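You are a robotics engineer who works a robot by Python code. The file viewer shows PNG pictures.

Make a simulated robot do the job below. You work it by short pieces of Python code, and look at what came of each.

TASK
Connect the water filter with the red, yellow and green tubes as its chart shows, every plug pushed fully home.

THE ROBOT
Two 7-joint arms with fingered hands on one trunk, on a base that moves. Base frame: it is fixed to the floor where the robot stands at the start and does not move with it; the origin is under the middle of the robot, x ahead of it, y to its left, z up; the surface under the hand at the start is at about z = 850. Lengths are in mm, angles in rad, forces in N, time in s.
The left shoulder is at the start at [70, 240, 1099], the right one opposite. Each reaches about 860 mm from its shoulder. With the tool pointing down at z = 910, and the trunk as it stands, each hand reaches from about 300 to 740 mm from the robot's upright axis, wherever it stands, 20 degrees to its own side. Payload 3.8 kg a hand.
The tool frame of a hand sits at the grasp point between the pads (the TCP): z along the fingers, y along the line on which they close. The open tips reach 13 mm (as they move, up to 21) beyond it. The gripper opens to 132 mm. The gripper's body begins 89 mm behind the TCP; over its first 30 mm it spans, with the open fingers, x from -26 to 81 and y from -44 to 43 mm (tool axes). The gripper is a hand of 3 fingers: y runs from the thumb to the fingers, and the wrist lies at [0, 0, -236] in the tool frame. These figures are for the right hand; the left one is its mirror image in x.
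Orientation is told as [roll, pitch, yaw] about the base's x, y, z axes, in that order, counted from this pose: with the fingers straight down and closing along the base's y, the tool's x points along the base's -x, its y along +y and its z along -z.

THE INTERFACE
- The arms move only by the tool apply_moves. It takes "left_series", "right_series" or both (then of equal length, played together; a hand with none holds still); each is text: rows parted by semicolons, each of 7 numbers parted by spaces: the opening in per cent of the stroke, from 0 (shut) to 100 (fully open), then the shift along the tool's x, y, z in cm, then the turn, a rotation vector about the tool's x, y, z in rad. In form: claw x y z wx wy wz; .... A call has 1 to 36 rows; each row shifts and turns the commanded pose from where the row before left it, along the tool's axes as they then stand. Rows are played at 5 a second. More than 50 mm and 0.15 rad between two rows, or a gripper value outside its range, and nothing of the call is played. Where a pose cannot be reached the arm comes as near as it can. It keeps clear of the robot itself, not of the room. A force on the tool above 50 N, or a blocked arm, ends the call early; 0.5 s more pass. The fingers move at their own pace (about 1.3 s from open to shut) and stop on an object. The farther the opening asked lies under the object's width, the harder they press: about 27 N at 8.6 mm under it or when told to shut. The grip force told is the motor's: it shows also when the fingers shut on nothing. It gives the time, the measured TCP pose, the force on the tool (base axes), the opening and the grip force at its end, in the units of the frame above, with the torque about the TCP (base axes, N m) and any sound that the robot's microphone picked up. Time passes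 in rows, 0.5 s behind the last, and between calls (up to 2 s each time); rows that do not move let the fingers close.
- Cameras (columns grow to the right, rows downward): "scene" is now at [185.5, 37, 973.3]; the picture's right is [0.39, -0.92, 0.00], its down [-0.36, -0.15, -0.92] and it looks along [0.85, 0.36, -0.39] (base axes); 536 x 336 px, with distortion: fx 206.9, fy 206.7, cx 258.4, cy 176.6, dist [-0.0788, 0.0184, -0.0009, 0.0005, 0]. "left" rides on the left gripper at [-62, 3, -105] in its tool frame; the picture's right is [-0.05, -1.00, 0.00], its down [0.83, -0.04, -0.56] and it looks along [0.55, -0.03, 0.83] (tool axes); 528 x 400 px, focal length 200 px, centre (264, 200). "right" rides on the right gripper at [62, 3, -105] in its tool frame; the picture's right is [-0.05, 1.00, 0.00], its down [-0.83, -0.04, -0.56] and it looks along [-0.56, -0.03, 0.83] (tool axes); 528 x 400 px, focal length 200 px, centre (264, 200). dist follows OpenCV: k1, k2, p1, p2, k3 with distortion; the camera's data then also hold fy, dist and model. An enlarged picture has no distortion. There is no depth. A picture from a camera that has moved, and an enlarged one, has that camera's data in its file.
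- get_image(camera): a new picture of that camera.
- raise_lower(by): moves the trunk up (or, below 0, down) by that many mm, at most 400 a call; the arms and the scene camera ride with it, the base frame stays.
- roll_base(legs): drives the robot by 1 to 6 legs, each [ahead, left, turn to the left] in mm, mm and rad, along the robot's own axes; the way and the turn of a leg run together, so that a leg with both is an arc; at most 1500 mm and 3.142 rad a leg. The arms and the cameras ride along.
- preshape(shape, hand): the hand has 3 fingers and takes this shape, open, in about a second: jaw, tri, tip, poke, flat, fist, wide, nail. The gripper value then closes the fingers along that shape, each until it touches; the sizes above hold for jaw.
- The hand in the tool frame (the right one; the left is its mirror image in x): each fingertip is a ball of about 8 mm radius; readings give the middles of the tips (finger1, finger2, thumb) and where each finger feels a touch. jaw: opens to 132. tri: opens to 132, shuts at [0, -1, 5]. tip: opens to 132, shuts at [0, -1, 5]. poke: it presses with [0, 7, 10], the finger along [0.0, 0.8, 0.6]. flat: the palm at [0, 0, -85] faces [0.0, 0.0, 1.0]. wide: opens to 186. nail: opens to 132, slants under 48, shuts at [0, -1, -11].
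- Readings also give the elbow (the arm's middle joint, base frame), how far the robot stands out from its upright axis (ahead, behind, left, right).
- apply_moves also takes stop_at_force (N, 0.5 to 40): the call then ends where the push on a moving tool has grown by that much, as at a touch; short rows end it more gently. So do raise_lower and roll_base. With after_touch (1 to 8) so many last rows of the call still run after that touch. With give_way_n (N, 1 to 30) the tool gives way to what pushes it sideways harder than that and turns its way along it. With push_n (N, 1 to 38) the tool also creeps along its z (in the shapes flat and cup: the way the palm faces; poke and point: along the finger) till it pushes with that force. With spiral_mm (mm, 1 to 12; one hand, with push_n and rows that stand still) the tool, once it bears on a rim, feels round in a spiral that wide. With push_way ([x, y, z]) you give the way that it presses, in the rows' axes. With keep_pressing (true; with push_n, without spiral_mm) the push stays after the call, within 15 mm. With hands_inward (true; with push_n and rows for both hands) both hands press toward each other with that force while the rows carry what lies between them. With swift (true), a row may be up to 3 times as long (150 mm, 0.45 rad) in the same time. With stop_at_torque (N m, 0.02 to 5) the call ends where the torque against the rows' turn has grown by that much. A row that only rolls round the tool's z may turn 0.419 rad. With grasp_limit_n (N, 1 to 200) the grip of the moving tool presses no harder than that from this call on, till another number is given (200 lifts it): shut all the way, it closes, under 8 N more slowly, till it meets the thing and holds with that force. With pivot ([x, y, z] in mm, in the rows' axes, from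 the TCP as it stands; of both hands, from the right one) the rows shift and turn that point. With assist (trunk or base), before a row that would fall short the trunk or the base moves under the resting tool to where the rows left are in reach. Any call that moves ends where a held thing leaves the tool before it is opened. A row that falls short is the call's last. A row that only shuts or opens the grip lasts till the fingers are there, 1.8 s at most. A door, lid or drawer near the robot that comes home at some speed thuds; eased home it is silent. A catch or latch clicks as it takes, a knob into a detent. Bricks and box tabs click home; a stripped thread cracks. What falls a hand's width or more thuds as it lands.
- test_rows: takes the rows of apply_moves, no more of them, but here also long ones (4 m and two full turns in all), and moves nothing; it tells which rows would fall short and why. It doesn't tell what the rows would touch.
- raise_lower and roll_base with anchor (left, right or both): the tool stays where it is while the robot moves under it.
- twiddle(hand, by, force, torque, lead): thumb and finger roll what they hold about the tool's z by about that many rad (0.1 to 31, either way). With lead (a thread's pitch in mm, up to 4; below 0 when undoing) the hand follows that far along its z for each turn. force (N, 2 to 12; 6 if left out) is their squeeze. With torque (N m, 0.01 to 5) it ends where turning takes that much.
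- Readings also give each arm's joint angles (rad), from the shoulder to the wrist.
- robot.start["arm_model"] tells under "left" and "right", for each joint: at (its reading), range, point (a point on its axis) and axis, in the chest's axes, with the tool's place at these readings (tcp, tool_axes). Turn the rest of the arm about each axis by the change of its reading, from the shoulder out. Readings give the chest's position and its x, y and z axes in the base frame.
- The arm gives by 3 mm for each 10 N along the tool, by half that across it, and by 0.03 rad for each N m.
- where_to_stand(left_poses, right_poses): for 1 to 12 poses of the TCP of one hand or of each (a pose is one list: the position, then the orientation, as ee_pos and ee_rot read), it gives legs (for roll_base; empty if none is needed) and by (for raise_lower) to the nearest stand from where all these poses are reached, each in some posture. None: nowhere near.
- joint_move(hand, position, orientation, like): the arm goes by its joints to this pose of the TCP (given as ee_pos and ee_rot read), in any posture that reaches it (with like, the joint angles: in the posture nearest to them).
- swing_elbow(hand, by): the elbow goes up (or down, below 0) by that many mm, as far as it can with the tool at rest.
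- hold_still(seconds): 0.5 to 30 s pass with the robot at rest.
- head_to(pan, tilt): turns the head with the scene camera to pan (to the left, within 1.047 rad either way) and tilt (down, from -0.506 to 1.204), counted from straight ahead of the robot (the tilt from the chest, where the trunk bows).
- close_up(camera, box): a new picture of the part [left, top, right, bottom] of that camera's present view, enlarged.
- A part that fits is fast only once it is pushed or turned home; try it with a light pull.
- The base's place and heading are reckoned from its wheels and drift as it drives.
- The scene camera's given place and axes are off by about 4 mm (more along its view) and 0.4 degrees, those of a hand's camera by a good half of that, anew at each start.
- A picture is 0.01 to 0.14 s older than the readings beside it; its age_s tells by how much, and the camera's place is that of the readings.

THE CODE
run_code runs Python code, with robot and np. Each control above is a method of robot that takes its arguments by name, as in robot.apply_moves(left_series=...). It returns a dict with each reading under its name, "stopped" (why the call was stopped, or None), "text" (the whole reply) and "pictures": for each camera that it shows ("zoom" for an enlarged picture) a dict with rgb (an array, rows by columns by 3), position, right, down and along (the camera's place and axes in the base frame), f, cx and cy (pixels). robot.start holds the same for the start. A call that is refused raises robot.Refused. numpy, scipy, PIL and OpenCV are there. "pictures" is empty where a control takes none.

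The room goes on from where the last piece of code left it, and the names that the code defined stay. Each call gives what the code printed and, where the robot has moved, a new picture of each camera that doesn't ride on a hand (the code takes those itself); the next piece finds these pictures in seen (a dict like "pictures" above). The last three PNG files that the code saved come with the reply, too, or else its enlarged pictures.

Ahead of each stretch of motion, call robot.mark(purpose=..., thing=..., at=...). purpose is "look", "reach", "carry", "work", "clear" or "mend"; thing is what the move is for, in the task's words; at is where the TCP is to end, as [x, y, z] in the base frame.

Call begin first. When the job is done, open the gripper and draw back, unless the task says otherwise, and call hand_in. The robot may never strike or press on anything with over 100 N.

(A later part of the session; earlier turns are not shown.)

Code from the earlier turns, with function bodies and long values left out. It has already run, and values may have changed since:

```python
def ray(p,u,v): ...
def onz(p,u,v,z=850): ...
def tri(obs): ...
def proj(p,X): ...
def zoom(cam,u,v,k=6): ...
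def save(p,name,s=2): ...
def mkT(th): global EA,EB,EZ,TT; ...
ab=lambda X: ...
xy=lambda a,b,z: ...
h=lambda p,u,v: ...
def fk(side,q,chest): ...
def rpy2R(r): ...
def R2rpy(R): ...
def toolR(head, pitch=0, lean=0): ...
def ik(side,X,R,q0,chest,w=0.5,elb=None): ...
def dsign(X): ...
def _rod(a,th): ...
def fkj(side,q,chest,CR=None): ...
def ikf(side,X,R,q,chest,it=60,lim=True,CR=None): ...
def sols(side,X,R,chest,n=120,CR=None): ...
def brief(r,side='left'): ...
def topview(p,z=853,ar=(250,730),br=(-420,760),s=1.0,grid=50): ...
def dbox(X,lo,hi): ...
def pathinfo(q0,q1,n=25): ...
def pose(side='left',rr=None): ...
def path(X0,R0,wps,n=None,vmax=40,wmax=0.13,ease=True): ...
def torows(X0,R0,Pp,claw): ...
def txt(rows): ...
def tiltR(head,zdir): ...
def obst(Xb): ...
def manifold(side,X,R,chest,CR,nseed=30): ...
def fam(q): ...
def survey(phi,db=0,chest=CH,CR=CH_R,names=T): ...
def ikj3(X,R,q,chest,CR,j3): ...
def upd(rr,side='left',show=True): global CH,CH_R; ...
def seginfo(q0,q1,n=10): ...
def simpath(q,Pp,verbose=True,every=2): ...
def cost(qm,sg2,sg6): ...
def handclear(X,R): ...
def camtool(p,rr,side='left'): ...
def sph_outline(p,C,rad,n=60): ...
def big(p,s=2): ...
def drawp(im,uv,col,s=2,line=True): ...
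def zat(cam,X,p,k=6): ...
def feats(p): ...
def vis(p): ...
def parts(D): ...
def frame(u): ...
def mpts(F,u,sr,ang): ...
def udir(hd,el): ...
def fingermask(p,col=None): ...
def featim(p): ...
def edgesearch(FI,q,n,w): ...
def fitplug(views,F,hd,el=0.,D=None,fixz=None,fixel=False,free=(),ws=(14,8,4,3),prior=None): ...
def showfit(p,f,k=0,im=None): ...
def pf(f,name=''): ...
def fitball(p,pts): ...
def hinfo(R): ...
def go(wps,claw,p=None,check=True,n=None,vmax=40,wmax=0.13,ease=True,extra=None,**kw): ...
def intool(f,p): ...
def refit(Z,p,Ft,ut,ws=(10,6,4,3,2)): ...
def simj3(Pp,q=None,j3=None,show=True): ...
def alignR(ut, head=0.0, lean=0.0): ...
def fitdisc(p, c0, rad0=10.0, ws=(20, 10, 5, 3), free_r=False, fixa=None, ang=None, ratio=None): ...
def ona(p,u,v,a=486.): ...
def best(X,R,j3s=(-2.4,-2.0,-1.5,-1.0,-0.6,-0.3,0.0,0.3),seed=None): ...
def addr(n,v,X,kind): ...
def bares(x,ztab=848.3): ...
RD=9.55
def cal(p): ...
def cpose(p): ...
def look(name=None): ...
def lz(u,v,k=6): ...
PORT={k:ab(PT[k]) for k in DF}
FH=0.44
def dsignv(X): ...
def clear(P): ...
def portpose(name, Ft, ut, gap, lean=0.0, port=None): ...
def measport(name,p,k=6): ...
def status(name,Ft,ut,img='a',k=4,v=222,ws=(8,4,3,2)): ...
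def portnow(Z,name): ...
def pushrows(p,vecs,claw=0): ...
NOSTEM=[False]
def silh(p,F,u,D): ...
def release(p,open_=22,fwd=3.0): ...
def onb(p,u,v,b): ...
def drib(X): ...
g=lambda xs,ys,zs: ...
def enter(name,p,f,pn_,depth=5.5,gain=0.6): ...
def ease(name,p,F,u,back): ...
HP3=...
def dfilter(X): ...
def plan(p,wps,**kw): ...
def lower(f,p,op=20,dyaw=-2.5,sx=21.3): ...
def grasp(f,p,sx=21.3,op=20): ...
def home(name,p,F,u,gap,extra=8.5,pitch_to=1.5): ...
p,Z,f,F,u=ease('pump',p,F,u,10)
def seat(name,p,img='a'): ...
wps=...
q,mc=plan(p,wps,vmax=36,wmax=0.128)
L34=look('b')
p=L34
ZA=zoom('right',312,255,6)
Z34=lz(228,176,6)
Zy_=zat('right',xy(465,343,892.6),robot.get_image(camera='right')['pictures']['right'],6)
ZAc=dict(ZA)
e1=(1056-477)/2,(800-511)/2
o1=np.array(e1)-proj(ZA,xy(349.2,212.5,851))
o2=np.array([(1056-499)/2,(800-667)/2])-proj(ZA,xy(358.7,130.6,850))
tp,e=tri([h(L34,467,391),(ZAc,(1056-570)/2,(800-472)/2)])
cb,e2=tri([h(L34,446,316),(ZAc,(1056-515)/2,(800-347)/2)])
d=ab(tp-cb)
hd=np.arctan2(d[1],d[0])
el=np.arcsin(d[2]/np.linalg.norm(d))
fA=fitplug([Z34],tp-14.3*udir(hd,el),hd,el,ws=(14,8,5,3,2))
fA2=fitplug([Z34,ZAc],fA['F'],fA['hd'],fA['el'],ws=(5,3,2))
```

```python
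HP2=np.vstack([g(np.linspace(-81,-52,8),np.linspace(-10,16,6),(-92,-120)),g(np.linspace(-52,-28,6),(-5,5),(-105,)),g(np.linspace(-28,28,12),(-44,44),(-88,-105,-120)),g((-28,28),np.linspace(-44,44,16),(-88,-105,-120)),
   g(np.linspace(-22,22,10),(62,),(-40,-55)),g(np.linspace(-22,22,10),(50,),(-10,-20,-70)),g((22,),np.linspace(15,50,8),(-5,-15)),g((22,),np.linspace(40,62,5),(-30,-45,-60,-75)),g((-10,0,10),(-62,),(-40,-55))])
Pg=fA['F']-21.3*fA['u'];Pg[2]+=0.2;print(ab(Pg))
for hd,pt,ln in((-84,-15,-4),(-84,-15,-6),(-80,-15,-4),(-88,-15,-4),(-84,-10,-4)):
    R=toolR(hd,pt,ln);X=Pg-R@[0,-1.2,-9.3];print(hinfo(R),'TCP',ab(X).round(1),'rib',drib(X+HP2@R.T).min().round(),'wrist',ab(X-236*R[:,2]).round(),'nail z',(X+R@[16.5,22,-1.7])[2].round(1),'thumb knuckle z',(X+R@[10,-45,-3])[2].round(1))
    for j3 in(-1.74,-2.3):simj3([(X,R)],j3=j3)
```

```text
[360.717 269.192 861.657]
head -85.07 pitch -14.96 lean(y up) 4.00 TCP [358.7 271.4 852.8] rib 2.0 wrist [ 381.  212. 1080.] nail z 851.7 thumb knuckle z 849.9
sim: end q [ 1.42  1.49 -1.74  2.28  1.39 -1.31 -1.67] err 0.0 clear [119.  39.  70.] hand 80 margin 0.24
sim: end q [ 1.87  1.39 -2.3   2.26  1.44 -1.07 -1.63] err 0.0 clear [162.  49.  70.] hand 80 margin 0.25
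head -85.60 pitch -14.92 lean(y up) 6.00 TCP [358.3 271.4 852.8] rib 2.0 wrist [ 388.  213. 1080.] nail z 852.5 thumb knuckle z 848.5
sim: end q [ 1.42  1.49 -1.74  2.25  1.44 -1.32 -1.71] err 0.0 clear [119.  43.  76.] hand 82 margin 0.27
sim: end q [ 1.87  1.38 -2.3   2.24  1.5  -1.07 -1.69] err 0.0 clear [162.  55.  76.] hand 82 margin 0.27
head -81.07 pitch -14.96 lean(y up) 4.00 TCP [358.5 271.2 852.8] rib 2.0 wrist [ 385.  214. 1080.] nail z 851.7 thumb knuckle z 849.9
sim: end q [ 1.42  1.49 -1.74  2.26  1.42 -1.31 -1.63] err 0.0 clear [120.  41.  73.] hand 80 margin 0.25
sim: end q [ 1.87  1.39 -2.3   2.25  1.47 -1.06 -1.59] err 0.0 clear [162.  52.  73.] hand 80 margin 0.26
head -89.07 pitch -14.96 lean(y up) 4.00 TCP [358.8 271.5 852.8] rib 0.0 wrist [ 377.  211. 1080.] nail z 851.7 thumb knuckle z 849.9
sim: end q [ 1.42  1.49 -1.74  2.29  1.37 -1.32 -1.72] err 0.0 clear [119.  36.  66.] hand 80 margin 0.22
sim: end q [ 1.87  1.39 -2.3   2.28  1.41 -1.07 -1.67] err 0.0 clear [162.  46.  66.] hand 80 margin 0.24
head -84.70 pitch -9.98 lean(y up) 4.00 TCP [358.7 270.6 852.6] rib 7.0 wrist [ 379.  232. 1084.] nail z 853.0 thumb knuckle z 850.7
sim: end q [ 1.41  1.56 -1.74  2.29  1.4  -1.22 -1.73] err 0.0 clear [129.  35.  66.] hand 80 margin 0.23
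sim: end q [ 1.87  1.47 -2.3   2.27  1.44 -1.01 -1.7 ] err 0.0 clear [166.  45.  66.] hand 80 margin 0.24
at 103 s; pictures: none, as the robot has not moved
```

```python
print('yellow leg',[onb(ZAc,(1056-u)/2,(800-v)/2,341).round(1) for u,v in((400,309),(470,299),(545,274),(640,234),(740,190),(830,162))])
def fingerpts(w):
    s=(w-26)/2
    return np.vstack([g(np.linspace(-22,22,10),(62+s*0.6,),(-40,-55)),g(np.linspace(-22,22,10),(50+s,),(-10,-20)),g((22,),np.linspace(15,50,8)+s,(-5,-15)),g((22,),np.linspace(40,62,5)+s*0.6,(-30,-45,-60)),g((22,),np.linspace(22,45,5),(-75,-85))])
PALM=np.vstack([g(np.linspace(-28,28,12),(-44,44),(-88,-105,-120,-138)),g((-28,28),np.linspace(-44,44,16),(-88,-105,-120,-138))])
for hd,pt,ln,off in((-86,-18,-4,13),(-86,-15,-4,13),(-90,-18,-4,13),(-86,-18,-4,16),(-80,-18,-4,16)):
    R=toolR(hd,pt,ln);X=Pg+off*EA+[0,0,1.0]-R@[0,-1.2,-9.3]
    print(hinfo(R),'TCP',ab(X).round(1),'rib palm',drib(X+PALM@R.T).min().round(),'fingers',drib(X+fingerpts(46)@R.T).min().round(),'wrist',ab(X-236*R[:,2]).round(),'nail z',(X+R@[16.5,31,-1.7])[2].round(1),(X+R@[16.5,13,-1.7])[2].round(1),'thumb knuckle z',(X+R@[10,-54,-3])[2].round(1))
    print('   balls',[ab(X+R@t).round(1) for t in([-12,30.5,-11],[12,30.5,-11],[0,-31.5,-11.7])])
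    for j3 in(-1.74,-2.2):simj3([(X,R)],j3=j3)
print('plug axis at s=33,9',ab(fA['F']-33*fA['u']),ab(fA['F']-9*fA['u']))
```

```text
yellow leg [array([319.7, 341. , 857.2]), array([338.8, 341. , 858.8]), array([359.9, 341. , 864.3]), array([386.9, 341. , 873.5]), array([415. , 341. , 883.6]), array([439.9, 341. , 889.6])]
head -87.30 pitch -17.95 lean(y up) 4.00 TCP [371.7 271.9 853.9] rib palm 9.0 fingers 9.0 wrist [ 392.  200. 1078.] nail z 852.6 851.4 thumb knuckle z 849.9
   balls [array([341.8, 277.9, 870.2]), array([342.9, 255.1, 862.8]), array([404.1, 270.6, 862.8])]
sim: end q [ 1.44  1.44 -1.74  2.23  1.39 -1.37 -1.7 ] err 0.0 clear [114.  48.  81.] hand 91 margin 0.28
sim: end q [ 1.8   1.36 -2.2   2.22  1.45 -1.16 -1.67] err 0.1 clear [152.  59.  81.] hand 91 margin 0.29
head -87.07 pitch -14.96 lean(y up) 4.00 TCP [371.7 271.5 853.8] rib palm 10.0 fingers 12.0 wrist [ 392.  212. 1081.] nail z 853.3 852.1 thumb knuckle z 850.3
   balls [array([341.7, 278.1, 869.6]), array([342.9, 255. , 863.4]), array([404.1, 270.7, 862.9])]
sim: end q [ 1.43  1.48 -1.74  2.24  1.4  -1.32 -1.73] err 0.0 clear [119.  46.  79.] hand 91 margin 0.28
sim: end q [ 1.8   1.41 -2.2   2.23  1.45 -1.12 -1.7 ] err 0.1 clear [155.  57.  79.] hand 91 margin 0.28
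head -91.30 pitch -17.95 lean(y up) 4.00 TCP [371.9 272.1 853.9] rib palm 6.0 fingers 9.0 wrist [ 388.  199. 1078.] nail z 852.6 851.4 thumb knuckle z 849.9
   balls [array([342.5, 280.1, 870.2]), array([341.9, 257.3, 862.8]), array([404.1, 268.5, 862.8])]
sim: end q [ 1.43  1.44 -1.74  2.25  1.37 -1.37 -1.75] err 0.0 clear [114.  45.  77.] hand 91 margin 0.27
sim: end q [ 1.8   1.36 -2.2   2.24  1.42 -1.16 -1.71] err 0.0 clear [152.  55.  77.] hand 91 margin 0.28
head -87.30 pitch -17.95 lean(y up) 4.00 TCP [374.7 271.9 853.9] rib palm 12.0 fingers 11.0 wrist [ 395.  200. 1078.] nail z 852.6 851.4 thumb knuckle z 849.9
   balls [array([344.8, 277.9, 870.2]), array([345.9, 255.1, 862.8]), array([407.1, 270.6, 862.8])]
sim: end q [ 1.44  1.44 -1.74  2.22  1.4  -1.37 -1.71] err 0.0 clear [114.  50.  83.] hand 94 margin 0.29
sim: end q [ 1.81  1.36 -2.2   2.21  1.46 -1.16 -1.68] err 0.0 clear [152.  61.  83.] hand 94 margin 0.3
head -81.30 pitch -17.95 lean(y up) 4.00 TCP [374.4 271.7 853.9] rib palm 17.0 fingers 5.0 wrist [ 403.  203. 1078.] nail z 852.6 851.4 thumb knuckle z 849.9
   balls [array([344. , 274.5, 870.2]), array([347.5, 251.9, 862.8]), array([406.8, 273.7, 862.8])]
sim: end q [ 1.44  1.44 -1.74  2.19  1.44 -1.36 -1.64] err 0.0 clear [115.  54.  90.] hand 93 margin 0.32
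sim: end q [ 1.81  1.36 -2.2   2.18  1.5  -1.15 -1.62] err 0.0 clear [153.  66.  90.] hand 93 margin 0.33
plug axis at s=33,9 [357.56  279.879 865.024] [364.035 257.958 857.707]
at 103 s; pictures: none, as the robot has not moved
```

```python
r=upd(robot.swing_elbow(hand='left',by=35))
p=look()
Rg=toolR(-85.5,-16,-4);Xg=Pg+13.5*EA+[0,0,1.0]-0.5*EB-Rg@[0,-1.2,-9.3]
wps=[(Xg+xy(6,3,24),toolR(-84,-12,-4)),(Xg+[0,0,9],Rg)]
Xc,Rc=cpose(p);Pp=path(Xc,Rc,wps,vmax=12,wmax=0.07);print([round(min(drib(X+PALM@R.T).min(),drib(X+fingerpts(44)@R.T).min())) for X,R in Pp]);q,mc=simj3(Pp)
assert mc.min()>50
r=go(wps,33,p,vmax=12,wmax=0.07)
p=look('b');Xc,Rc=cpose(p);print(ab(Xc),hinfo(Rc),'target',ab(Xg));print([ab(Xc+Rc@t).round(1) for t in r['left_fingertips']])
save(zoom('right',312,262,5)['rgb'][::-1,::-1],'c')
```

```text
t 105.2 stop None | pos [392.7 281.5 902.1] rot [0.054, -0.004, 2.016] F [ 0.1 -0.  -2.1] T [-0.03, -0.08, 0.01] w 40.6 g 0.1
   q [2.054, 1.689, -2.354, 2.204, 1.655, -1.0, -1.974] elb [ 255.  477. 1304.] chest [-18.3, 0.8, 1181.9] tips [[-11.8, 29.6, -11.7], [11.6, 29.0, -9.8], [-1.0, -30.0, -11.7]]
    clear [198.  76.  82.]
[32, 28, 22, 16, 14, 12]
sim: end q [ 1.95  1.35 -2.35  2.22  1.51 -1.06 -1.7 ] err 0.0 clear [170.  62.  77.] hand 80 margin 0.21
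t 107.0 stop None | pos [374.9 268.6 867.7] rot [0.063, -0.268, 1.898] F [-0.6  0.1 -0.1] T [0.0, 0.04, 0.02] w 41.8 g 0.1
   q [1.855, 1.442, -2.183, 2.257, 1.471, -1.168, -1.702] elb [ 326.  428. 1285.] chest [-13.6, 0.7, 1179.2] tips [[-11.5, 29.9, -11.4], [11.6, 29.0, -9.8], [0.0, -30.7, -12.3]]
    ["left joints allow a turn about the tool's z of: [1.222, -4.712]"]
    clear [157.  60.  75.]
[373.573 268.454 866.086] head -86.62 pitch -15.45 lean(y up) 3.35 target [372.201 271.105 853.823]
[array([344. , 274.3, 881.9]), array([346.1, 252.6, 874.1]), array([405.1, 267.5, 876.1])]
at 107 s; pictures: scene, b.png, c.png
```

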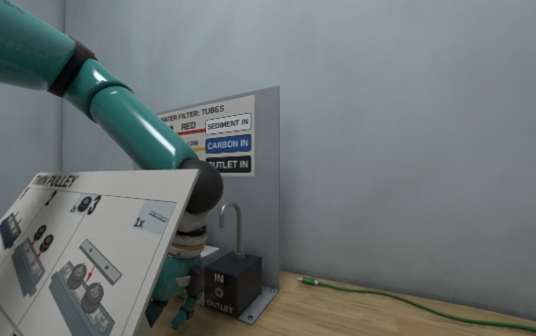

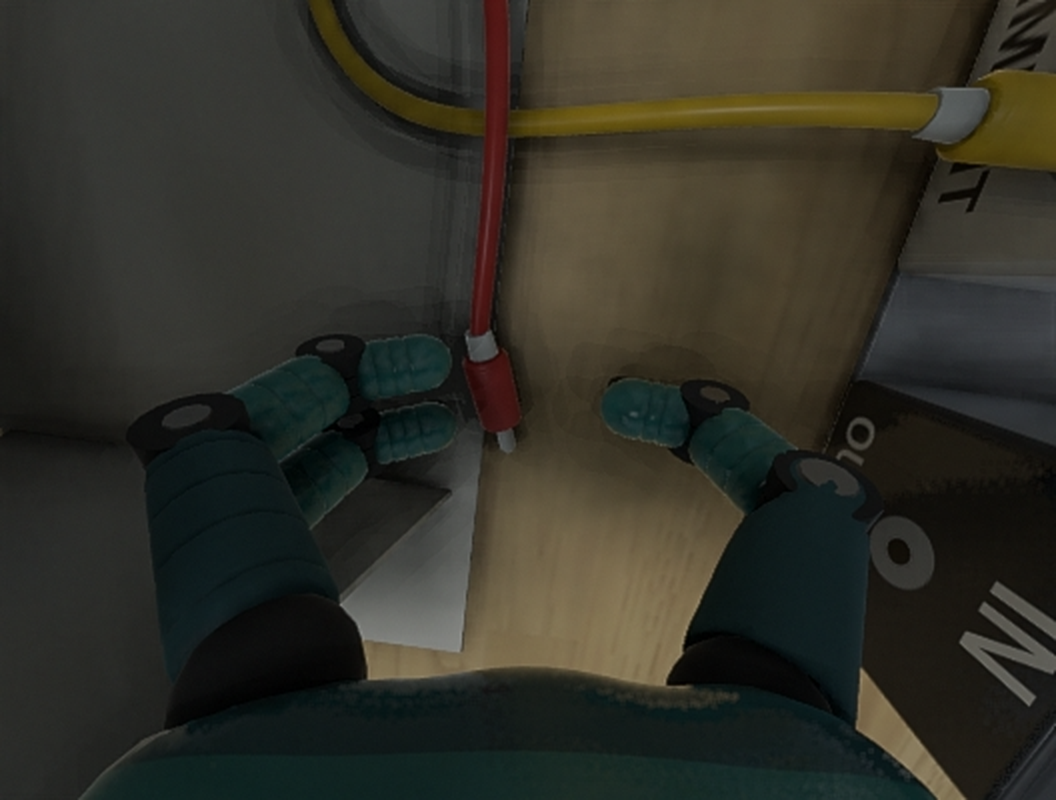

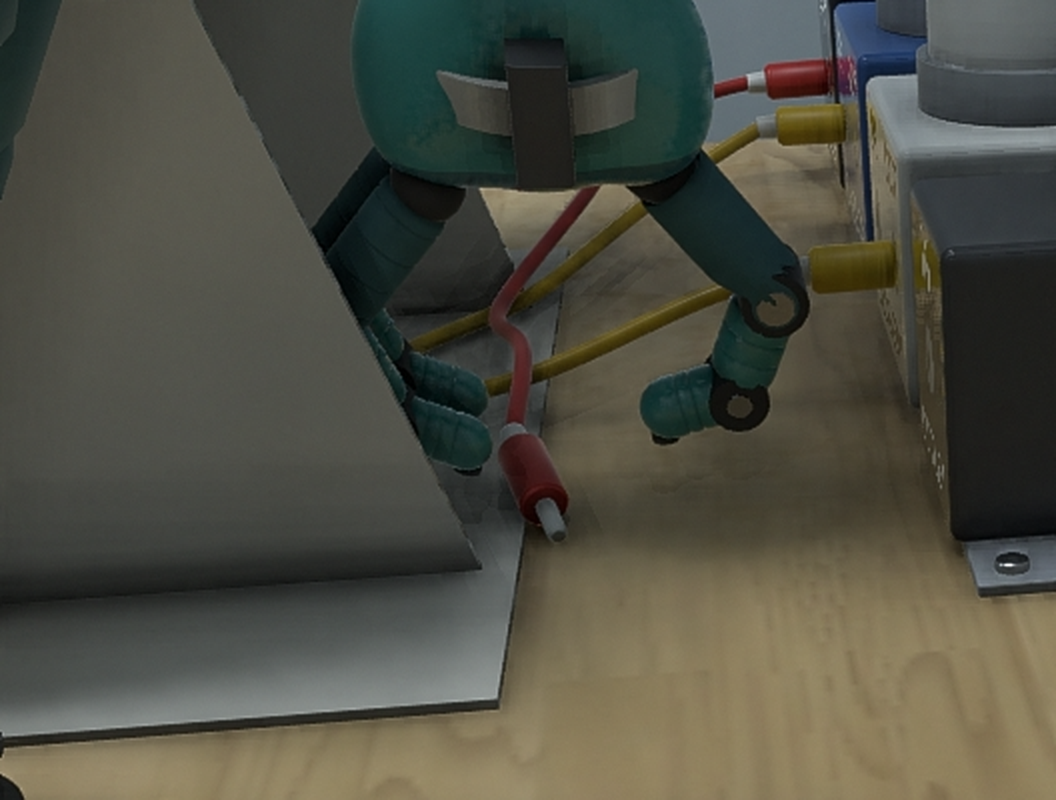

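```python
Z=lz(246,196,5);fA=fitplug([Z],fA['F'],fA['hd'],fA['el'],ws=(14,8,5,3,2));pf(fA)
Pg=fA['F']-21.3*fA['u'];Xg=Pg+13.0*EA+[0,0,0.8]-0.5*EB-Rg@[0,-1.2,-9.3];print(ab(Xg))
r=go([(Xg,Rg)],33,p,n=3,ease=False,stop_at_force=3)
p=look();print(ab(cpose(p)[0]))
if r['stopped'] is None:
    r=go([(Xg+3*EA,Rg)],lambda n:np.linspace(27,17,n),p,n=3,ease=False)
p=look();Z=lz(262,205,4);Xc,Rc=cpose(p);print(ab(Xc),hinfo(Rc))
f,F,u=refit(Z,p,np.array([21.3,0.5,-9.]),np.array([0.99,-0.12,0.03]),ws=(24,14,8,5,3,2));save(np.clip(showfit(Z,f)*1.4,0,255).astype(np.uint8),'a',1)
save(zoom('right',305,255,6)['rgb'][::-1,::-1],'c')
```

```text
front [366.39 250.25 854.93] hd -73.72 el -18.49 res 0.25 [261]
[371.713 271.555 853.651]
t 108.0 stop None | pos [373.4 272.8 855.3] rot [0.077, -0.281, 1.894] F [0.1 0.3 0.3] T [-0.02, 0.01, -0.01] w 41.8 g 0.1
   q [1.82, 1.417, -2.189, 2.234, 1.459, -1.15, -1.698] elb [ 329.  425. 1279.] chest [-13.7, 0.6, 1179.2] tips [[-11.5, 29.9, -11.4], [11.6, 29.0, -9.8], [0.0, -30.7, -12.3]]
    ["left joints allow a turn about the tool's z of: [1.222, -4.712]"]
    clear [151.  58.  81.]
[370.674 272.123 853.571]
t 109.0 stop None | pos [376.7 272.4 853.9] rot [0.07, -0.285, 1.904] F [-0.  -0.1  0.2] T [-0.02, 0.02, -0.02] w 28.1 g 1.2
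   q [1.82, 1.41, -2.185, 2.224, 1.461, -1.152, -1.689] elb [ 328.  422. 1277.] chest [-13.7, 0.5, 1179.2] tips [[-11.7, 21.5, -11.6], [11.2, 19.8, -10.5], [0.4, -23.3, -11.6]]
    ["left joints allow a turn about the tool's z of: [1.222, -4.712]"]
    clear [150.  61.  84.]
[375.962 271.313 853.339] head -86.24 pitch -16.34 lean(y up) 3.76
 front [374.39 248.98 855.27] hd -78.86 el -13.52 res 0.18 [226]
  in tool: front [20.74  3.58 -7.87] yaw -6.98 pitch(up) 3.17
at 109 s; pictures: scene, a.png, c.png
```

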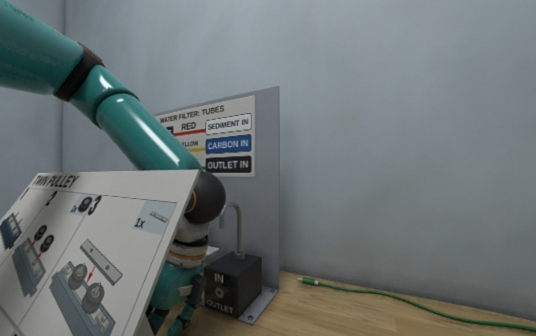

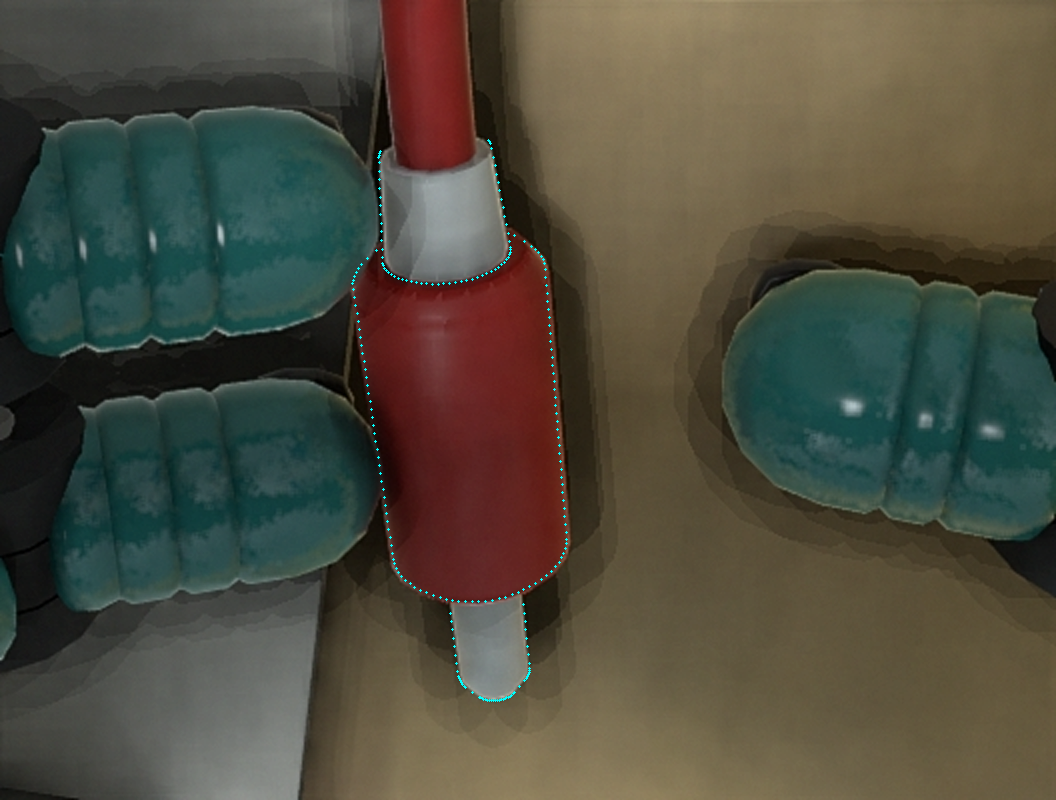

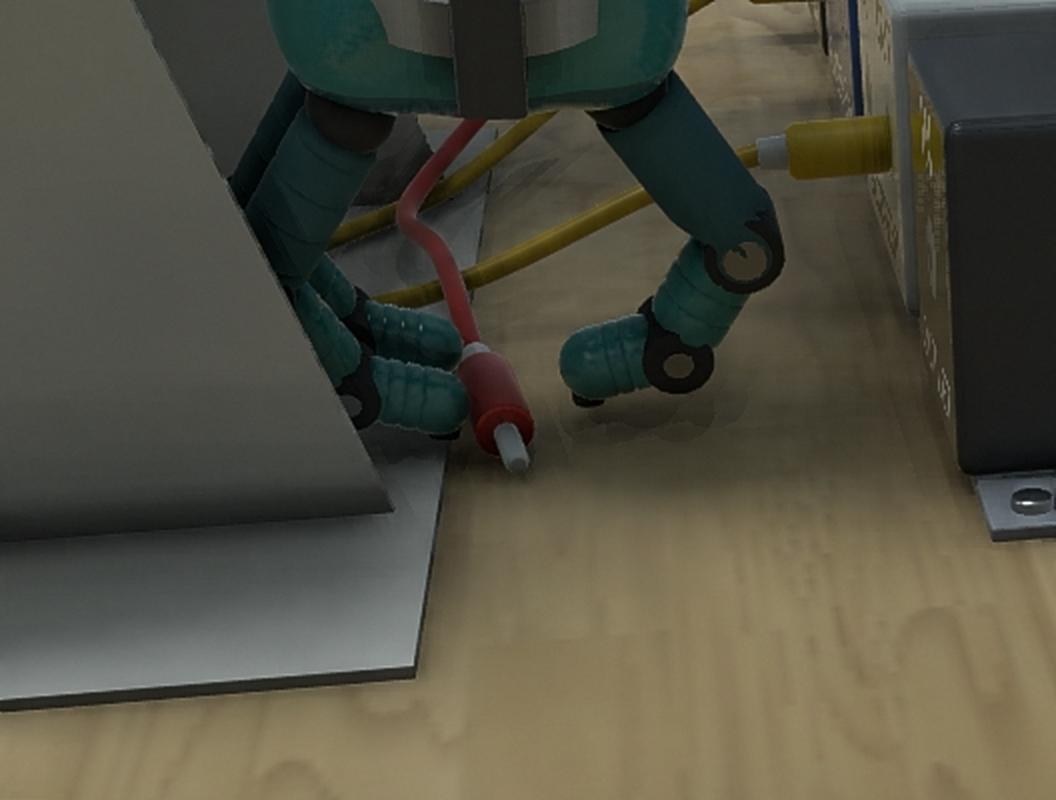

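```python
Rg2=toolR(-84.5,-13.5,-4);Pg=f['F']-21.3*f['u'];Xg2=Pg+12*EA+0.2*EB-Rg2@[0,-1.2,-8.3];print(ab(Xg2))
r=go([(Xg2,Rg2)],17,p,n=3,ease=False,stop_at_force=4)
p=look();Z=lz(262,205,4);Xc,Rc=cpose(p);print(ab(Xc),hinfo(Rc))
f,F,u=refit(Z,p,F,u,ws=(24,14,8,5,3,2));save(np.clip(showfit(Z,f)*1.4,0,255).astype(np.uint8),'b',1)
if abs(F[0]-21.3)<1.3 and -11<(F-21*u)[2]<-6.5:
    r=upd(robot.apply_moves(left_series='0 0 0 0 0 0 0;'*4+'0 0 0 0 0 0 0',push_n=2,grasp_limit_n=6))
    p=look();Z=lz(266,210,4.3)
    f,Ft,ut=refit(Z,p,np.array([21.3,-3,-9.]),np.array([0.998,-0.06,0.005]),ws=(20,10,5,3,2));print(ab(cpose(p)[0]));save(np.clip(showfit(Z,f)*1.4,0,255).astype(np.uint8),'a',1)
save(zoom('right',305,255,6)['rgb'][::-1,::-1],'c')
```

```text
[380.453 271.263 852.284]
t 110.4 stop None | pos [379.9 271.6 853.9] rot [0.072, -0.231, 1.914] F [-1.   0.2  0. ] T [-0.01, 0.0, -0.01] w 22.5 g 0.1
   q [1.812, 1.452, -2.178, 2.211, 1.477, -1.112, -1.744] elb [ 321.  434. 1276.] chest [-13.7, 0.5, 1179.2] tips [[-12.5, 19.2, -11.2], [11.5, 18.9, -10.7], [0.0, -20.9, -11.5]]
    ["left joints allow a turn about the tool's z of: [1.222, -4.712]"]
    clear [152.  62.  87.]
[379.791 270.726 852.144] head -85.71 pitch -13.41 lean(y up) 4.05
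 front [379.26 249.61 855.87] hd -75.25 el -13.40 res 0.28 [207]
  in tool: front [19.58  2.72 -8.32] yaw -10.16 pitch(up) 0.52
at 110 s; pictures: scene, b.png, c.png
```

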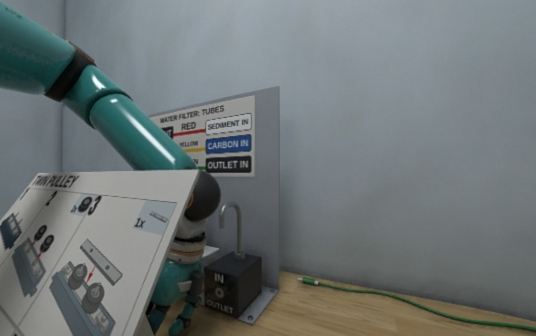

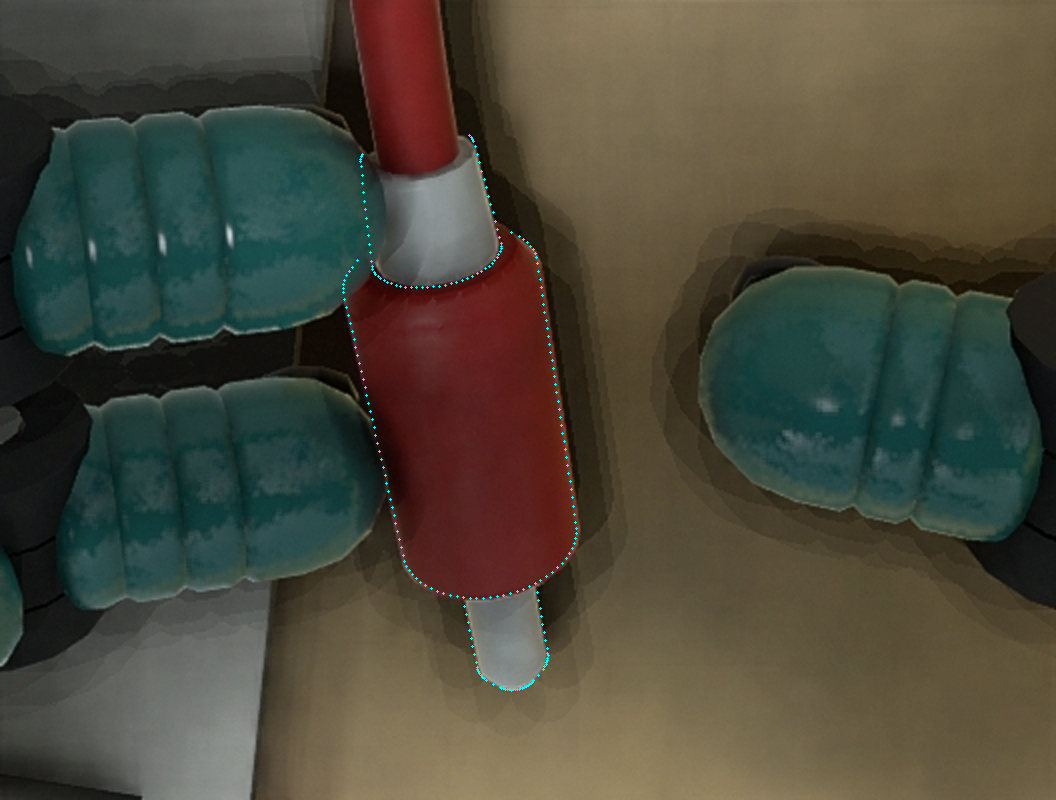

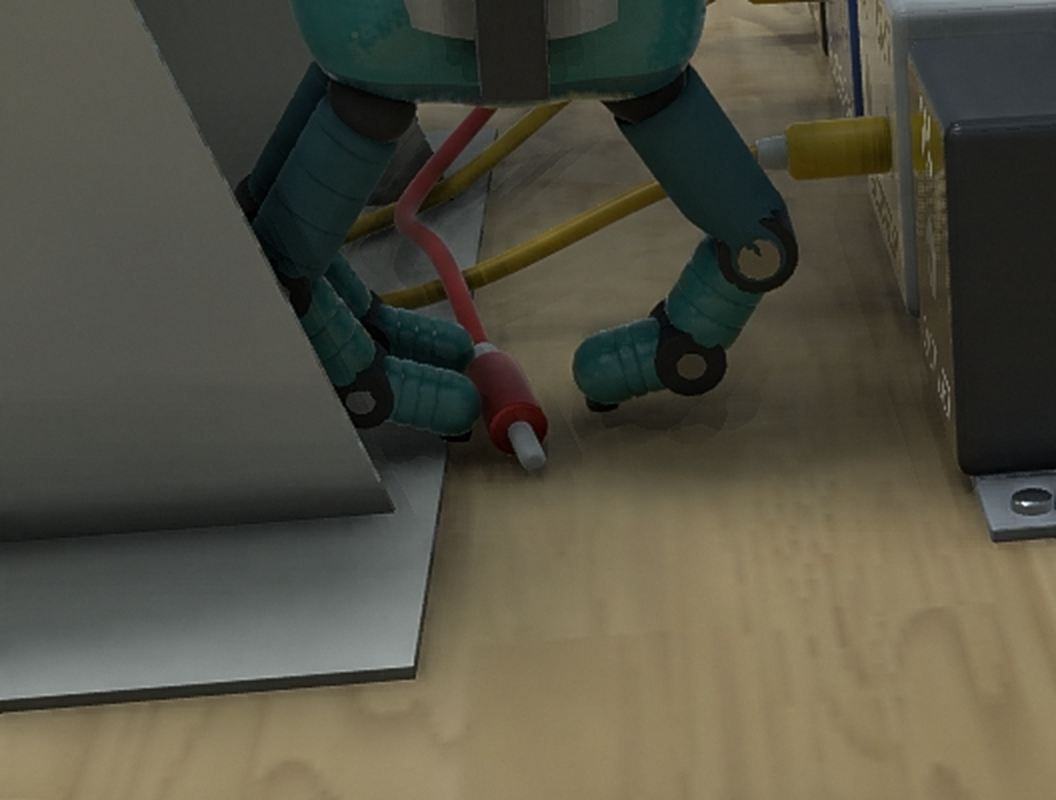

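```python
p=look()
Xc,Rc=cpose(p)
robot.mark(purpose='reach',thing='red tube, second plug',at=[float(v) for v in Xc-1.3*Rc[:,0]])
r=upd(robot.apply_moves(left_series='17 -0.13 0 0 0 0 0;'+'0 0 0 0 0 0 0;'*4+'0 0 0 0 0 0 0',push_n=2,grasp_limit_n=6))
p=look();Z=lz(266,210,4.3)
f,Ft,ut=refit(Z,p,np.array([21.3,-3,-9.]),np.array([.998,-.06,.005]),ws=(20,10,5,3,2));print(ab(cpose(p)[0]),hinfo(cpose(p)[1]));save(showfit(Z,f),'a',1)
print(r['text'])
```

```text
t 114.0 stop None | pos [380.6 274.6 850.2] rot [0.074, -0.231, 1.914] F [-0.   0.3  2.5] T [-0.05, 0.0, 0.01] w 4.6 g 3.9
   q [1.798, 1.45, -2.18, 2.206, 1.464, -1.101, -1.744] elb [ 321.  432. 1278.] chest [-13.8, 0.5, 1179.2] tips [[-12.5, 7.1, -10.0], [12.3, 9.7, -12.4], [-0.3, -14.0, -12.0]]
    ['left_touch: [[-5.9, 2.9, -9.8], [11.8, 3.5, -10.2], [-0.3, -10.3, -12.3]]', "left joints allow a turn about the tool's z of: [1.222, -4.712]"]
    clear [150.  60.  89.]
 front [387.06 251.22 856.62] hd -81.19 el -4.65 res 0.24 [182]
  in tool: front [ 20.7   -4.43 -13.42] yaw -3.96 pitch(up) 8.86
[379.977 273.898 848.643] head -85.75 pitch -13.25 lean(y up) 4.02
t: 114.0
left_ee_pos: [294.6, 365.3, 850.2]
left_ee_rot: [0.074, -0.231, 1.914]
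left_contact_force: [-0.1, 0.3, 2.5]
left_mean force: [-0.33, 0.4, 1.59]
left_torque: [-0.05, 0.0, 0.01]
left_width: 4.6
left_finger_force: 3.9
left_shape: nail
left_fingertips: [[-12.5, 7.1, -10.0], [12.3, 9.7, -12.4], [-0.3, -14.0, -12.0]]
left_touch: [[-5.9, 2.9, -9.8], [11.8, 3.5, -10.2], [-0.3, -10.3, -12.3]]
left_joint angles: [1.798, 1.45, -2.18, 2.206, 1.464, -1.101, -1.744]
left_elbow: [196.0, 501.9, 1278.3]
right_ee_pos: [488.5, -115.6, 1000.2]
right_ee_rot: [0.001, -0.351, 1.747]
right_contact_force: [-0.2, 0.8, -0.2]
right_mean force: [-0.03, 0.03, -0.2]
right_torque: [-0.02, -0.05, 0.0]
right_width: 132.0
right_finger_force: 0.1
right_shape: jaw
right_fingertips: [[11.3, 73.7, 4.9], [-12.1, 74.2, 4.8], [0.8, -74.5, 4.1]]
right_joint angles: [1.358, 0.906, -0.892, 1.585, 1.714, -1.557, -2.374]
right_elbow: [302.3, -408.5, 1161.4]
left joints allow a turn about the tool's z of: [1.222, -4.712]
trunk travel left (down, up): [-480.0, 2.0]
robot x, y, heading: [1.5, 0.7, 0.001]
stands out: [574.0, 280.0, 582.0, 483.0]
chest position: [-13.8, 0.5, 1179.2]
chest axes: [[0.9893, 0.0, -0.1457], [0.0, 1.0, 0.0], [0.1457, 0.0, 0.9893]]
head pan, tilt: [0.75, 0.002]
at 114 s; pictures: scene, a.png
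```

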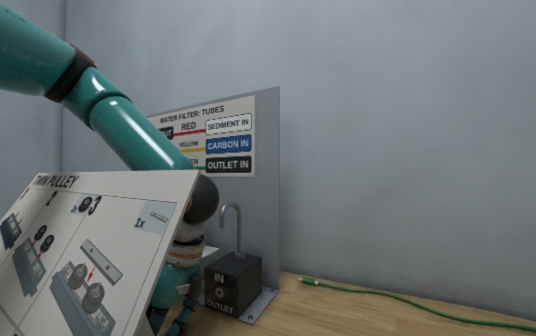

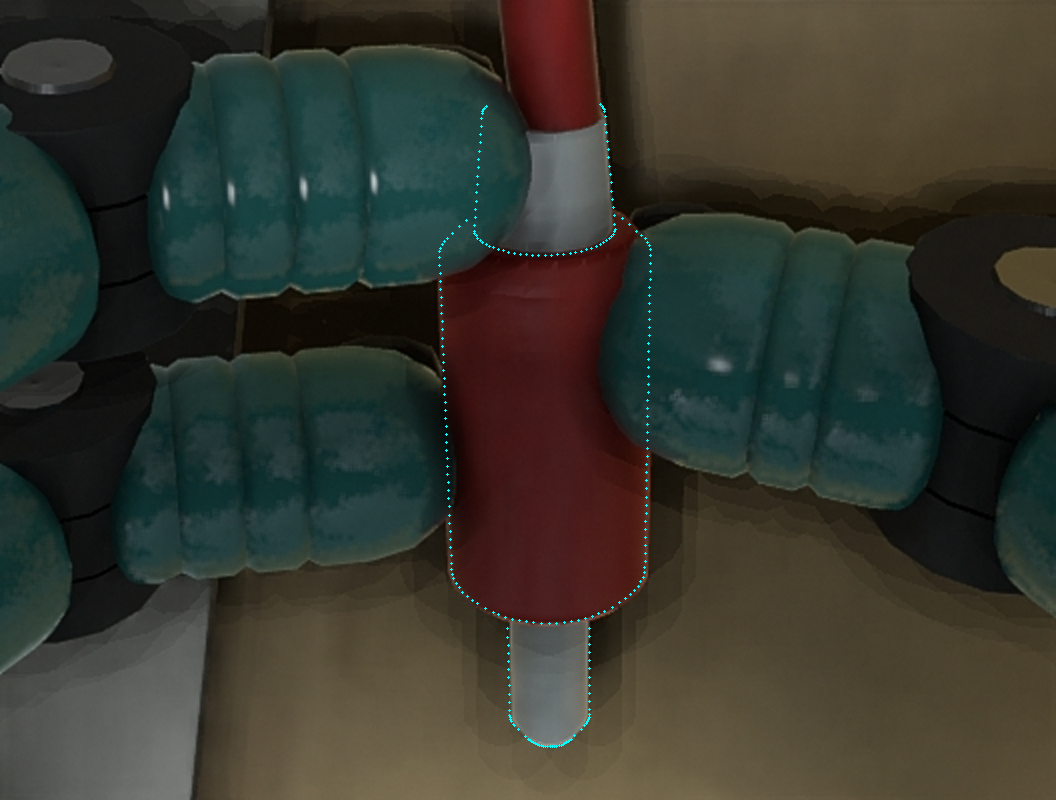

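```python
save(p['rgb'],'a',2)
pr=robot.get_image(camera='right')['pictures']['right']
save(zoom('right',290,260,4)['rgb'][::-1,::-1],'b',1)
print(PALM.shape,HP2.shape,HP3.shape)
```

```text
(224, 3) (368, 3) (240, 3)
at 116 s; pictures: a.png, b.png
```

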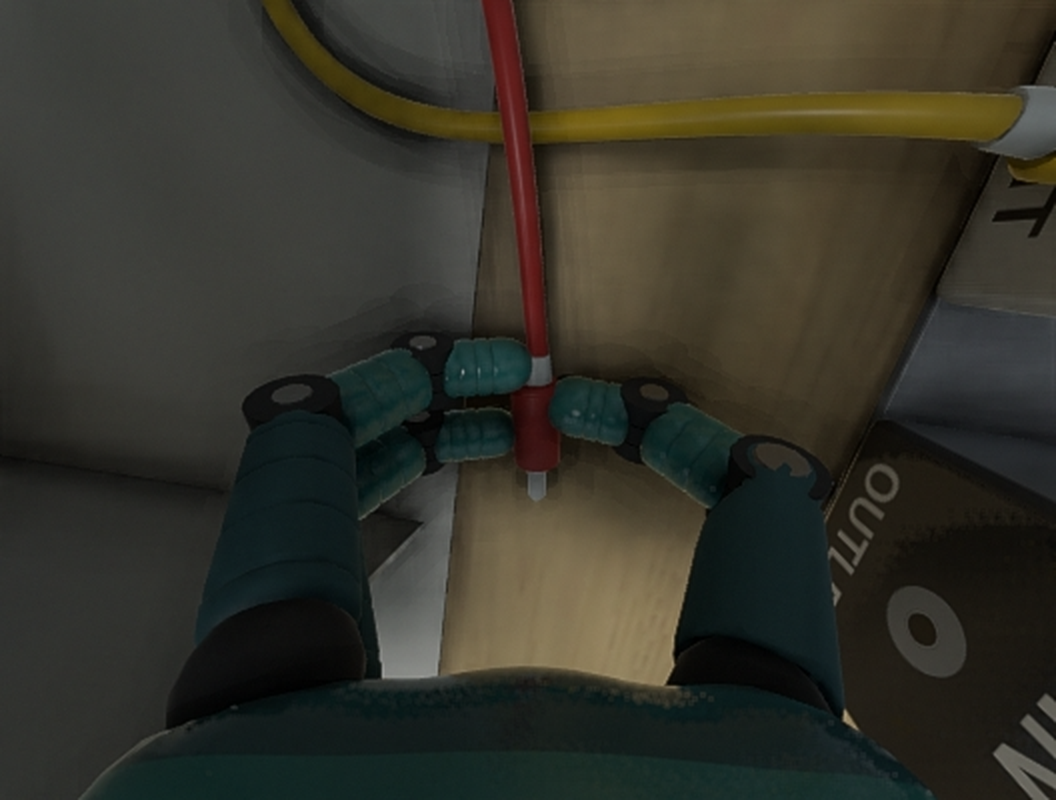

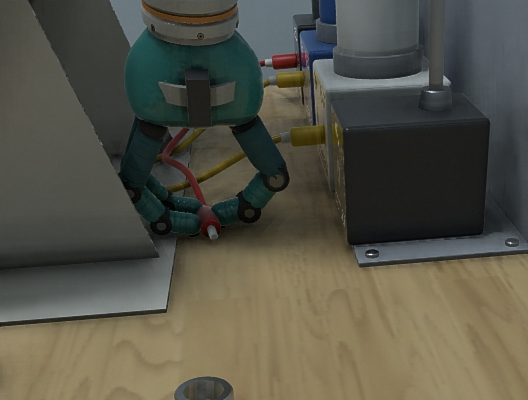

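```python
Xs,Rs=portpose('sedin',Ft,ut,24.3,lean=18)
print(ab(Xs),hinfo(Rs))
Xs2,Rs2=portpose('sedin',Ft,ut,24.3,lean=-18)
print(ab(Xs2),hinfo(Rs2))
Xc,Rc=cpose(p)
wps=[(Xc+xy(5,1,15),Rc),(xy(398,283,895),toolR(-78,-7,0))]
q,mc=plan(p,wps,vmax=16)
print([drib(X+fingerpts(5)@R.T).min().round(1) for X,R in path(Xc,Rc,wps,vmax=16)])
```

```text
[434.087 402.825 882.184] head -0.57 pitch -9.65 lean(y up) -17.65
[434.134 396.617 883.999] head -6.08 pitch -7.20 lean(y up) 18.26
4 rows; rib 14.0 filter [34. 28. 22. 19.]
sim: end q [ 1.93  1.64 -2.18  2.24  1.52 -1.11 -1.78] err 0.0 clear [154.  64.  83.] hand 84 margin 0.27
[np.float64(18.3), np.float64(22.9), np.float64(30.7), np.float64(35.0)]
at 116 s; pictures: none, as the robot has not moved
```

```python
robot.mark(purpose='carry',thing='red tube, second plug to SEDIMENT IN',at=[float(v) for v in Xs2])
r=go(wps,0,p,vmax=16)
p=look();Z=lz(266,210,4.3)
f,Ft,ut=refit(Z,p,Ft,ut,ws=(14,8,5,3,2));print(ab(cpose(p)[0]),hinfo(cpose(p)[1]));save(showfit(Z,f),'a',1)
save(p['rgb'],'b',2)
save(zoom('right',290,260,4)['rgb'][::-1,::-1],'c',1)
```

```text
t 117.5 stop None | pos [399.  285.1 895.3] rot [0.002, -0.119, 2.051] F [-0.4 -0.3 -0.1] T [0.0, 0.0, 0.0] w 4.4 g 3.4
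   q [1.883, 1.66, -2.131, 2.239, 1.525, -1.126, -1.787] elb [ 269.  471. 1289.] chest [-13.6, 0.4, 1179.2] tips [[-12.5, 7.1, -10.0], [11.9, 9.6, -10.3], [-0.3, -14.0, -12.0]]
    ['left_touch: [[-6.0, 3.2, -10.3], [11.6, 3.4, -12.5], [0.2, -9.4, -10.7]]', "left joints allow a turn about the tool's z of: [1.222, -4.712]"]
    clear [177.  73.  83.]
 front [406.47 263.87 905.24] hd -74.13 el 1.40 res 0.26 [180]
  in tool: front [ 20.5   -4.17 -12.99] yaw -3.67 pitch(up) 8.28
[397.727 284.4   894.814] head -77.78 pitch -6.89 lean(y up) 0.12
at 119 s; pictures: scene, a.png, b.png, c.png
```

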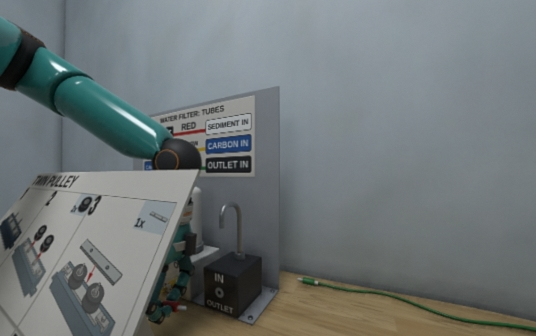

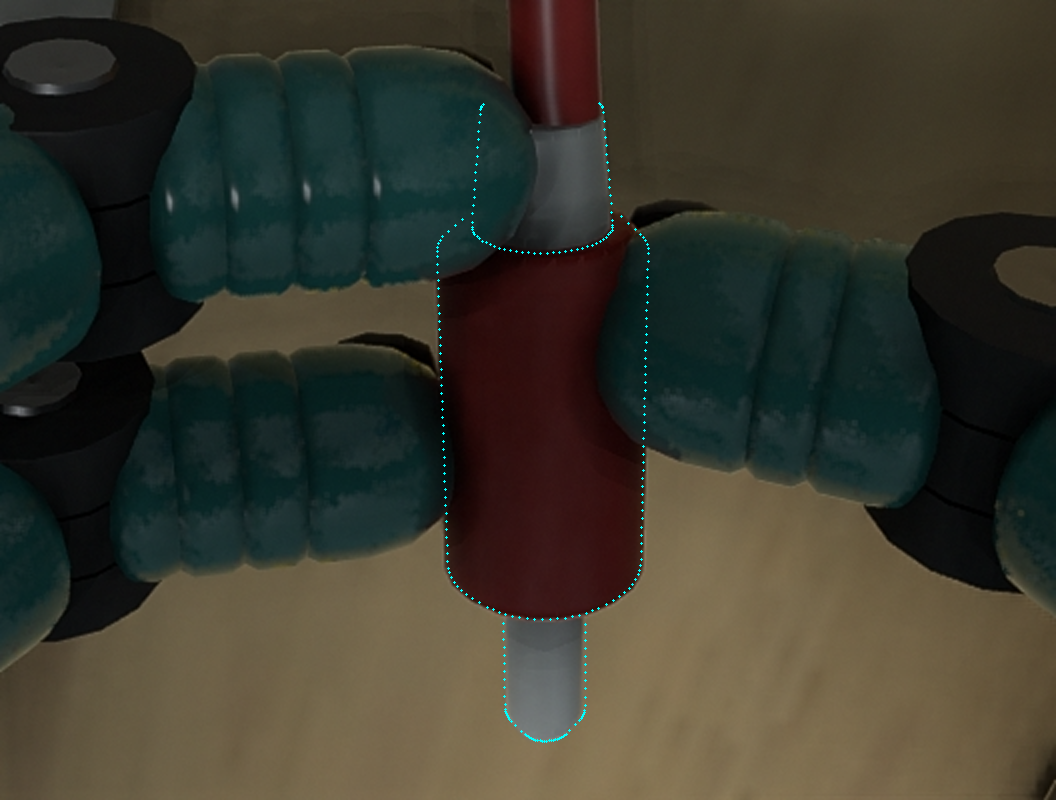

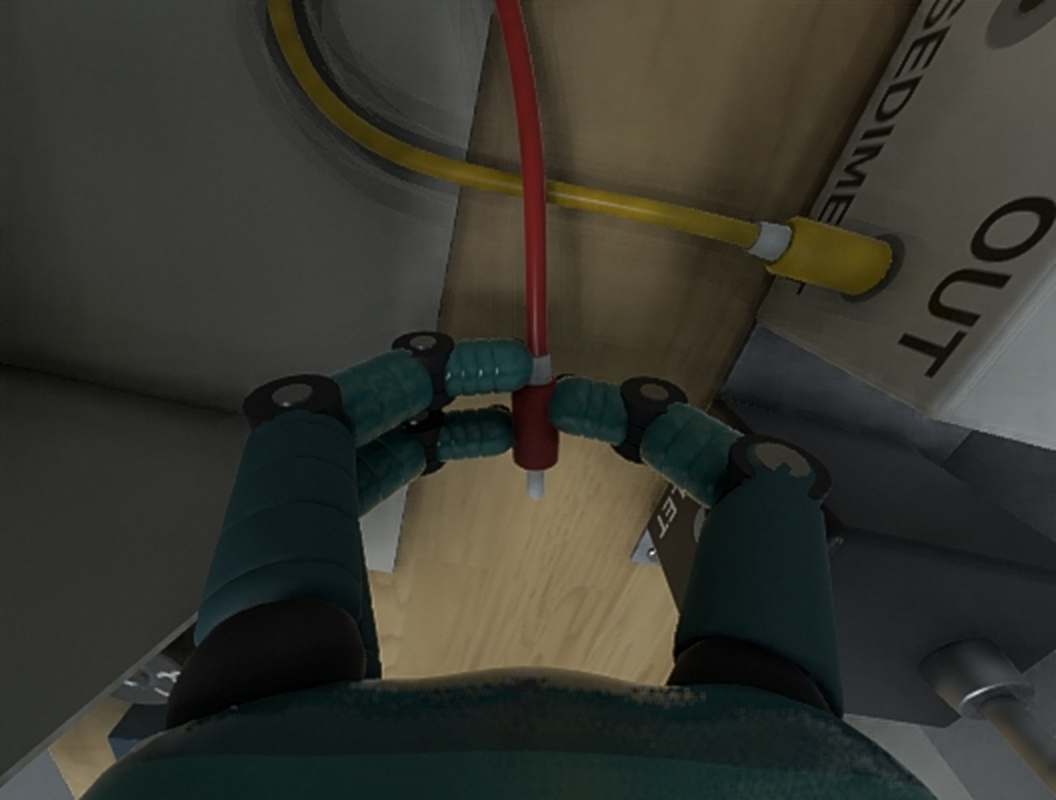

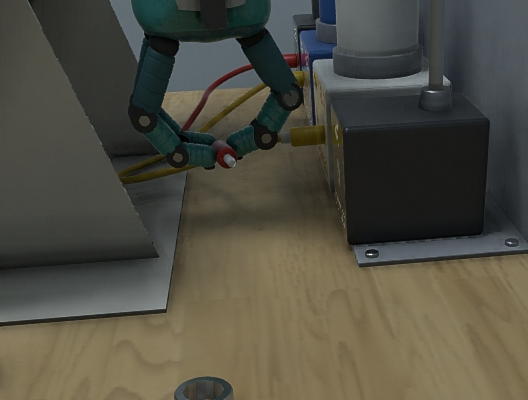

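```python
def fcaps(w):
    s=(w-5)/2*0.75;t=np.linspace(0,1,8)[:,None];out=[]
    for x,pts in ((12,[(9+s/0.75,-10),(29+s,-17),(50+s*.8,-47),(38,-95)]),(-12,[(9+s/0.75,-10),(29+s,-17),(50+s*.8,-47),(38,-95)]),(0,[(-14-s/0.75,-12),(-37-s,-17),(-58-s*.8,-46),(-38,-95)])):
        P=np.array([(x,y,z) for y,z in pts],float)
        for i in range(3):out.append(P[i]+t*(P[i+1]-P[i]))
    return np.vstack(out)
def dplug(X,name):
    X=np.atleast_2d(X)@TT.T;P=np.array(PORT[name]);pts=[(P+np.array([-s,0,0]),7.2) for s in np.arange(0,28,3)]+[(P+np.array([-s,0,-0.45*max(0,s-42)]),3.5) for s in np.arange(28,120,4)]
    return np.min([np.linalg.norm(X-c,axis=1)-r_ for c,r_ in pts],0)-9
Xs,Rs=portpose('sedin',Ft,ut,24.3,lean=-15)
wps=[(xy(401,303,920),toolR(-64,-6,-3)),(xy(408,352,926),toolR(-36,-6,-9)),(xy(420,391,910),toolR(-12,-6.5,-14)),(Xs,Rs)]
q,mc=plan(p,wps,vmax=26,wmax=0.12)
Xc,Rc=cpose(p);Pp=path(Xc,Rc,wps,vmax=26,wmax=0.12)
print([dplug(X+fcaps(5)@R.T,'sedout').min().round() for X,R in Pp])
Xh,Rh=portpose('sedin',Ft,ut,8.8,lean=-15);print('enter pose filter',dfilter(Xh+HP3@Rh.T).min(),dfilter(Xh+PALM@Rh.T).min(),dplug(Xh+fcaps(5)@Rh.T,'sedout').min(),dplug(Xh+fcaps(28)@Rh.T,'sedout').min());simj3([(Xs,Rs),(Xh,Rh)])
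print(HP3.min(0),HP3.max(0),PALM.min(0),PALM.max(0))
```

```text
13 rows; rib 34.0 filter [18. 20. 25. 26. 26. 26. 20. 24. 20. 20. 21. 18. 16.]
sim: end q [ 1.7   1.83 -2.13  1.7   2.17 -1.05 -1.52] err 0.0 clear [179.  76.  85.] hand 58 margin 0.28
[np.float64(41.0), np.float64(39.0), np.float64(37.0), np.float64(33.0), np.float64(32.0), np.float64(35.0), np.float64(38.0), np.float64(35.0), np.float64(33.0), np.float64(34.0), np.float64(31.0), np.float64(21.0), np.float64(17.0)]
enter pose filter 0.18835400834132088 4.959686027672426 16.224349660555045 10.240582040979703
sim: end q [ 1.7   1.78 -2.13  1.64  2.21 -1.06 -1.54] err 0.0 clear [178.  76. 124.] hand 94 margin 0.43
[ -81.  -60. -130.] [ 42.  60. -40.] [ -28.  -44. -138.] [ 28.  44. -88.]
at 119 s; pictures: none, as the robot has not moved
```

```python
for ln in (-15,-19,-22,-25,-28):
    Xh,Rh=portpose('sedin',Ft,ut,8.8,lean=ln);Xs,Rs=portpose('sedin',Ft,ut,24.3,lean=ln)
    wr=np.array([[30*np.cos(a),30*np.sin(a),z] for a in np.linspace(0,6.28,16) for z in (-140,-160,-180,-200,-220)])*[1.2,1.2,1]
    print(ln,'filter',dfilter(Xh+HP3@Rh.T).min().round(1),dfilter(Xh+PALM@Rh.T).min().round(1),'wrist',dfilter(Xh+wr@Rh.T).min().round(1),'rib',drib(Xs+HP2@Rs.T).min().round(),'thumb z',(Xh+fcaps(28)@Rh.T)[:,2].min().round()-9, 'carbin',dplug(Xh+fcaps(28)@Rh.T,'carbin').min().round());simj3([(Xs,Rs),(Xh,Rh)])
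```

```text
-15 filter 0.2 5.0 wrist 16.4 rib 58.0 thumb z 879.0 carbin 67.0
sim: end q [ 1.7   1.78 -2.13  1.64  2.21 -1.06 -1.54] err 0.0 clear [178.  76. 124.] hand 94 margin 0.43
-19 filter 0.2 8.8 wrist 7.7 rib 55.0 thumb z 876.0 carbin 65.0
sim: end q [ 1.67  1.79 -2.13  1.6   2.31 -1.06 -1.64] err 0.0 clear [176.  74. 125.] hand 95 margin 0.43
-22 filter 0.2 10.9 wrist 0.4 rib 52.0 thumb z 874.0 carbin 64.0
sim: end q [ 1.65  1.78 -2.13  1.57  2.39 -1.07 -1.72] err 0.0 clear [175.  71. 125.] hand 95 margin 0.43
-25 filter 0.2 10.3 wrist 0.0 rib 51.0 thumb z 872.0 carbin 63.0
sim: end q [ 1.62  1.78 -2.13  1.53  2.47 -1.08 -1.8 ] err 0.0 clear [173.  69. 125.] hand 96 margin 0.39
-28 filter 0.2 6.8 wrist 0.0 rib 49.0 thumb z 870.0 carbin 63.0
sim: end q [ 1.6   1.77 -2.13  1.5   2.55 -1.1  -1.88] err 0.0 clear [170.  66. 125.] hand 97 margin 0.31
at 119 s; pictures: none, as the robot has not moved
```

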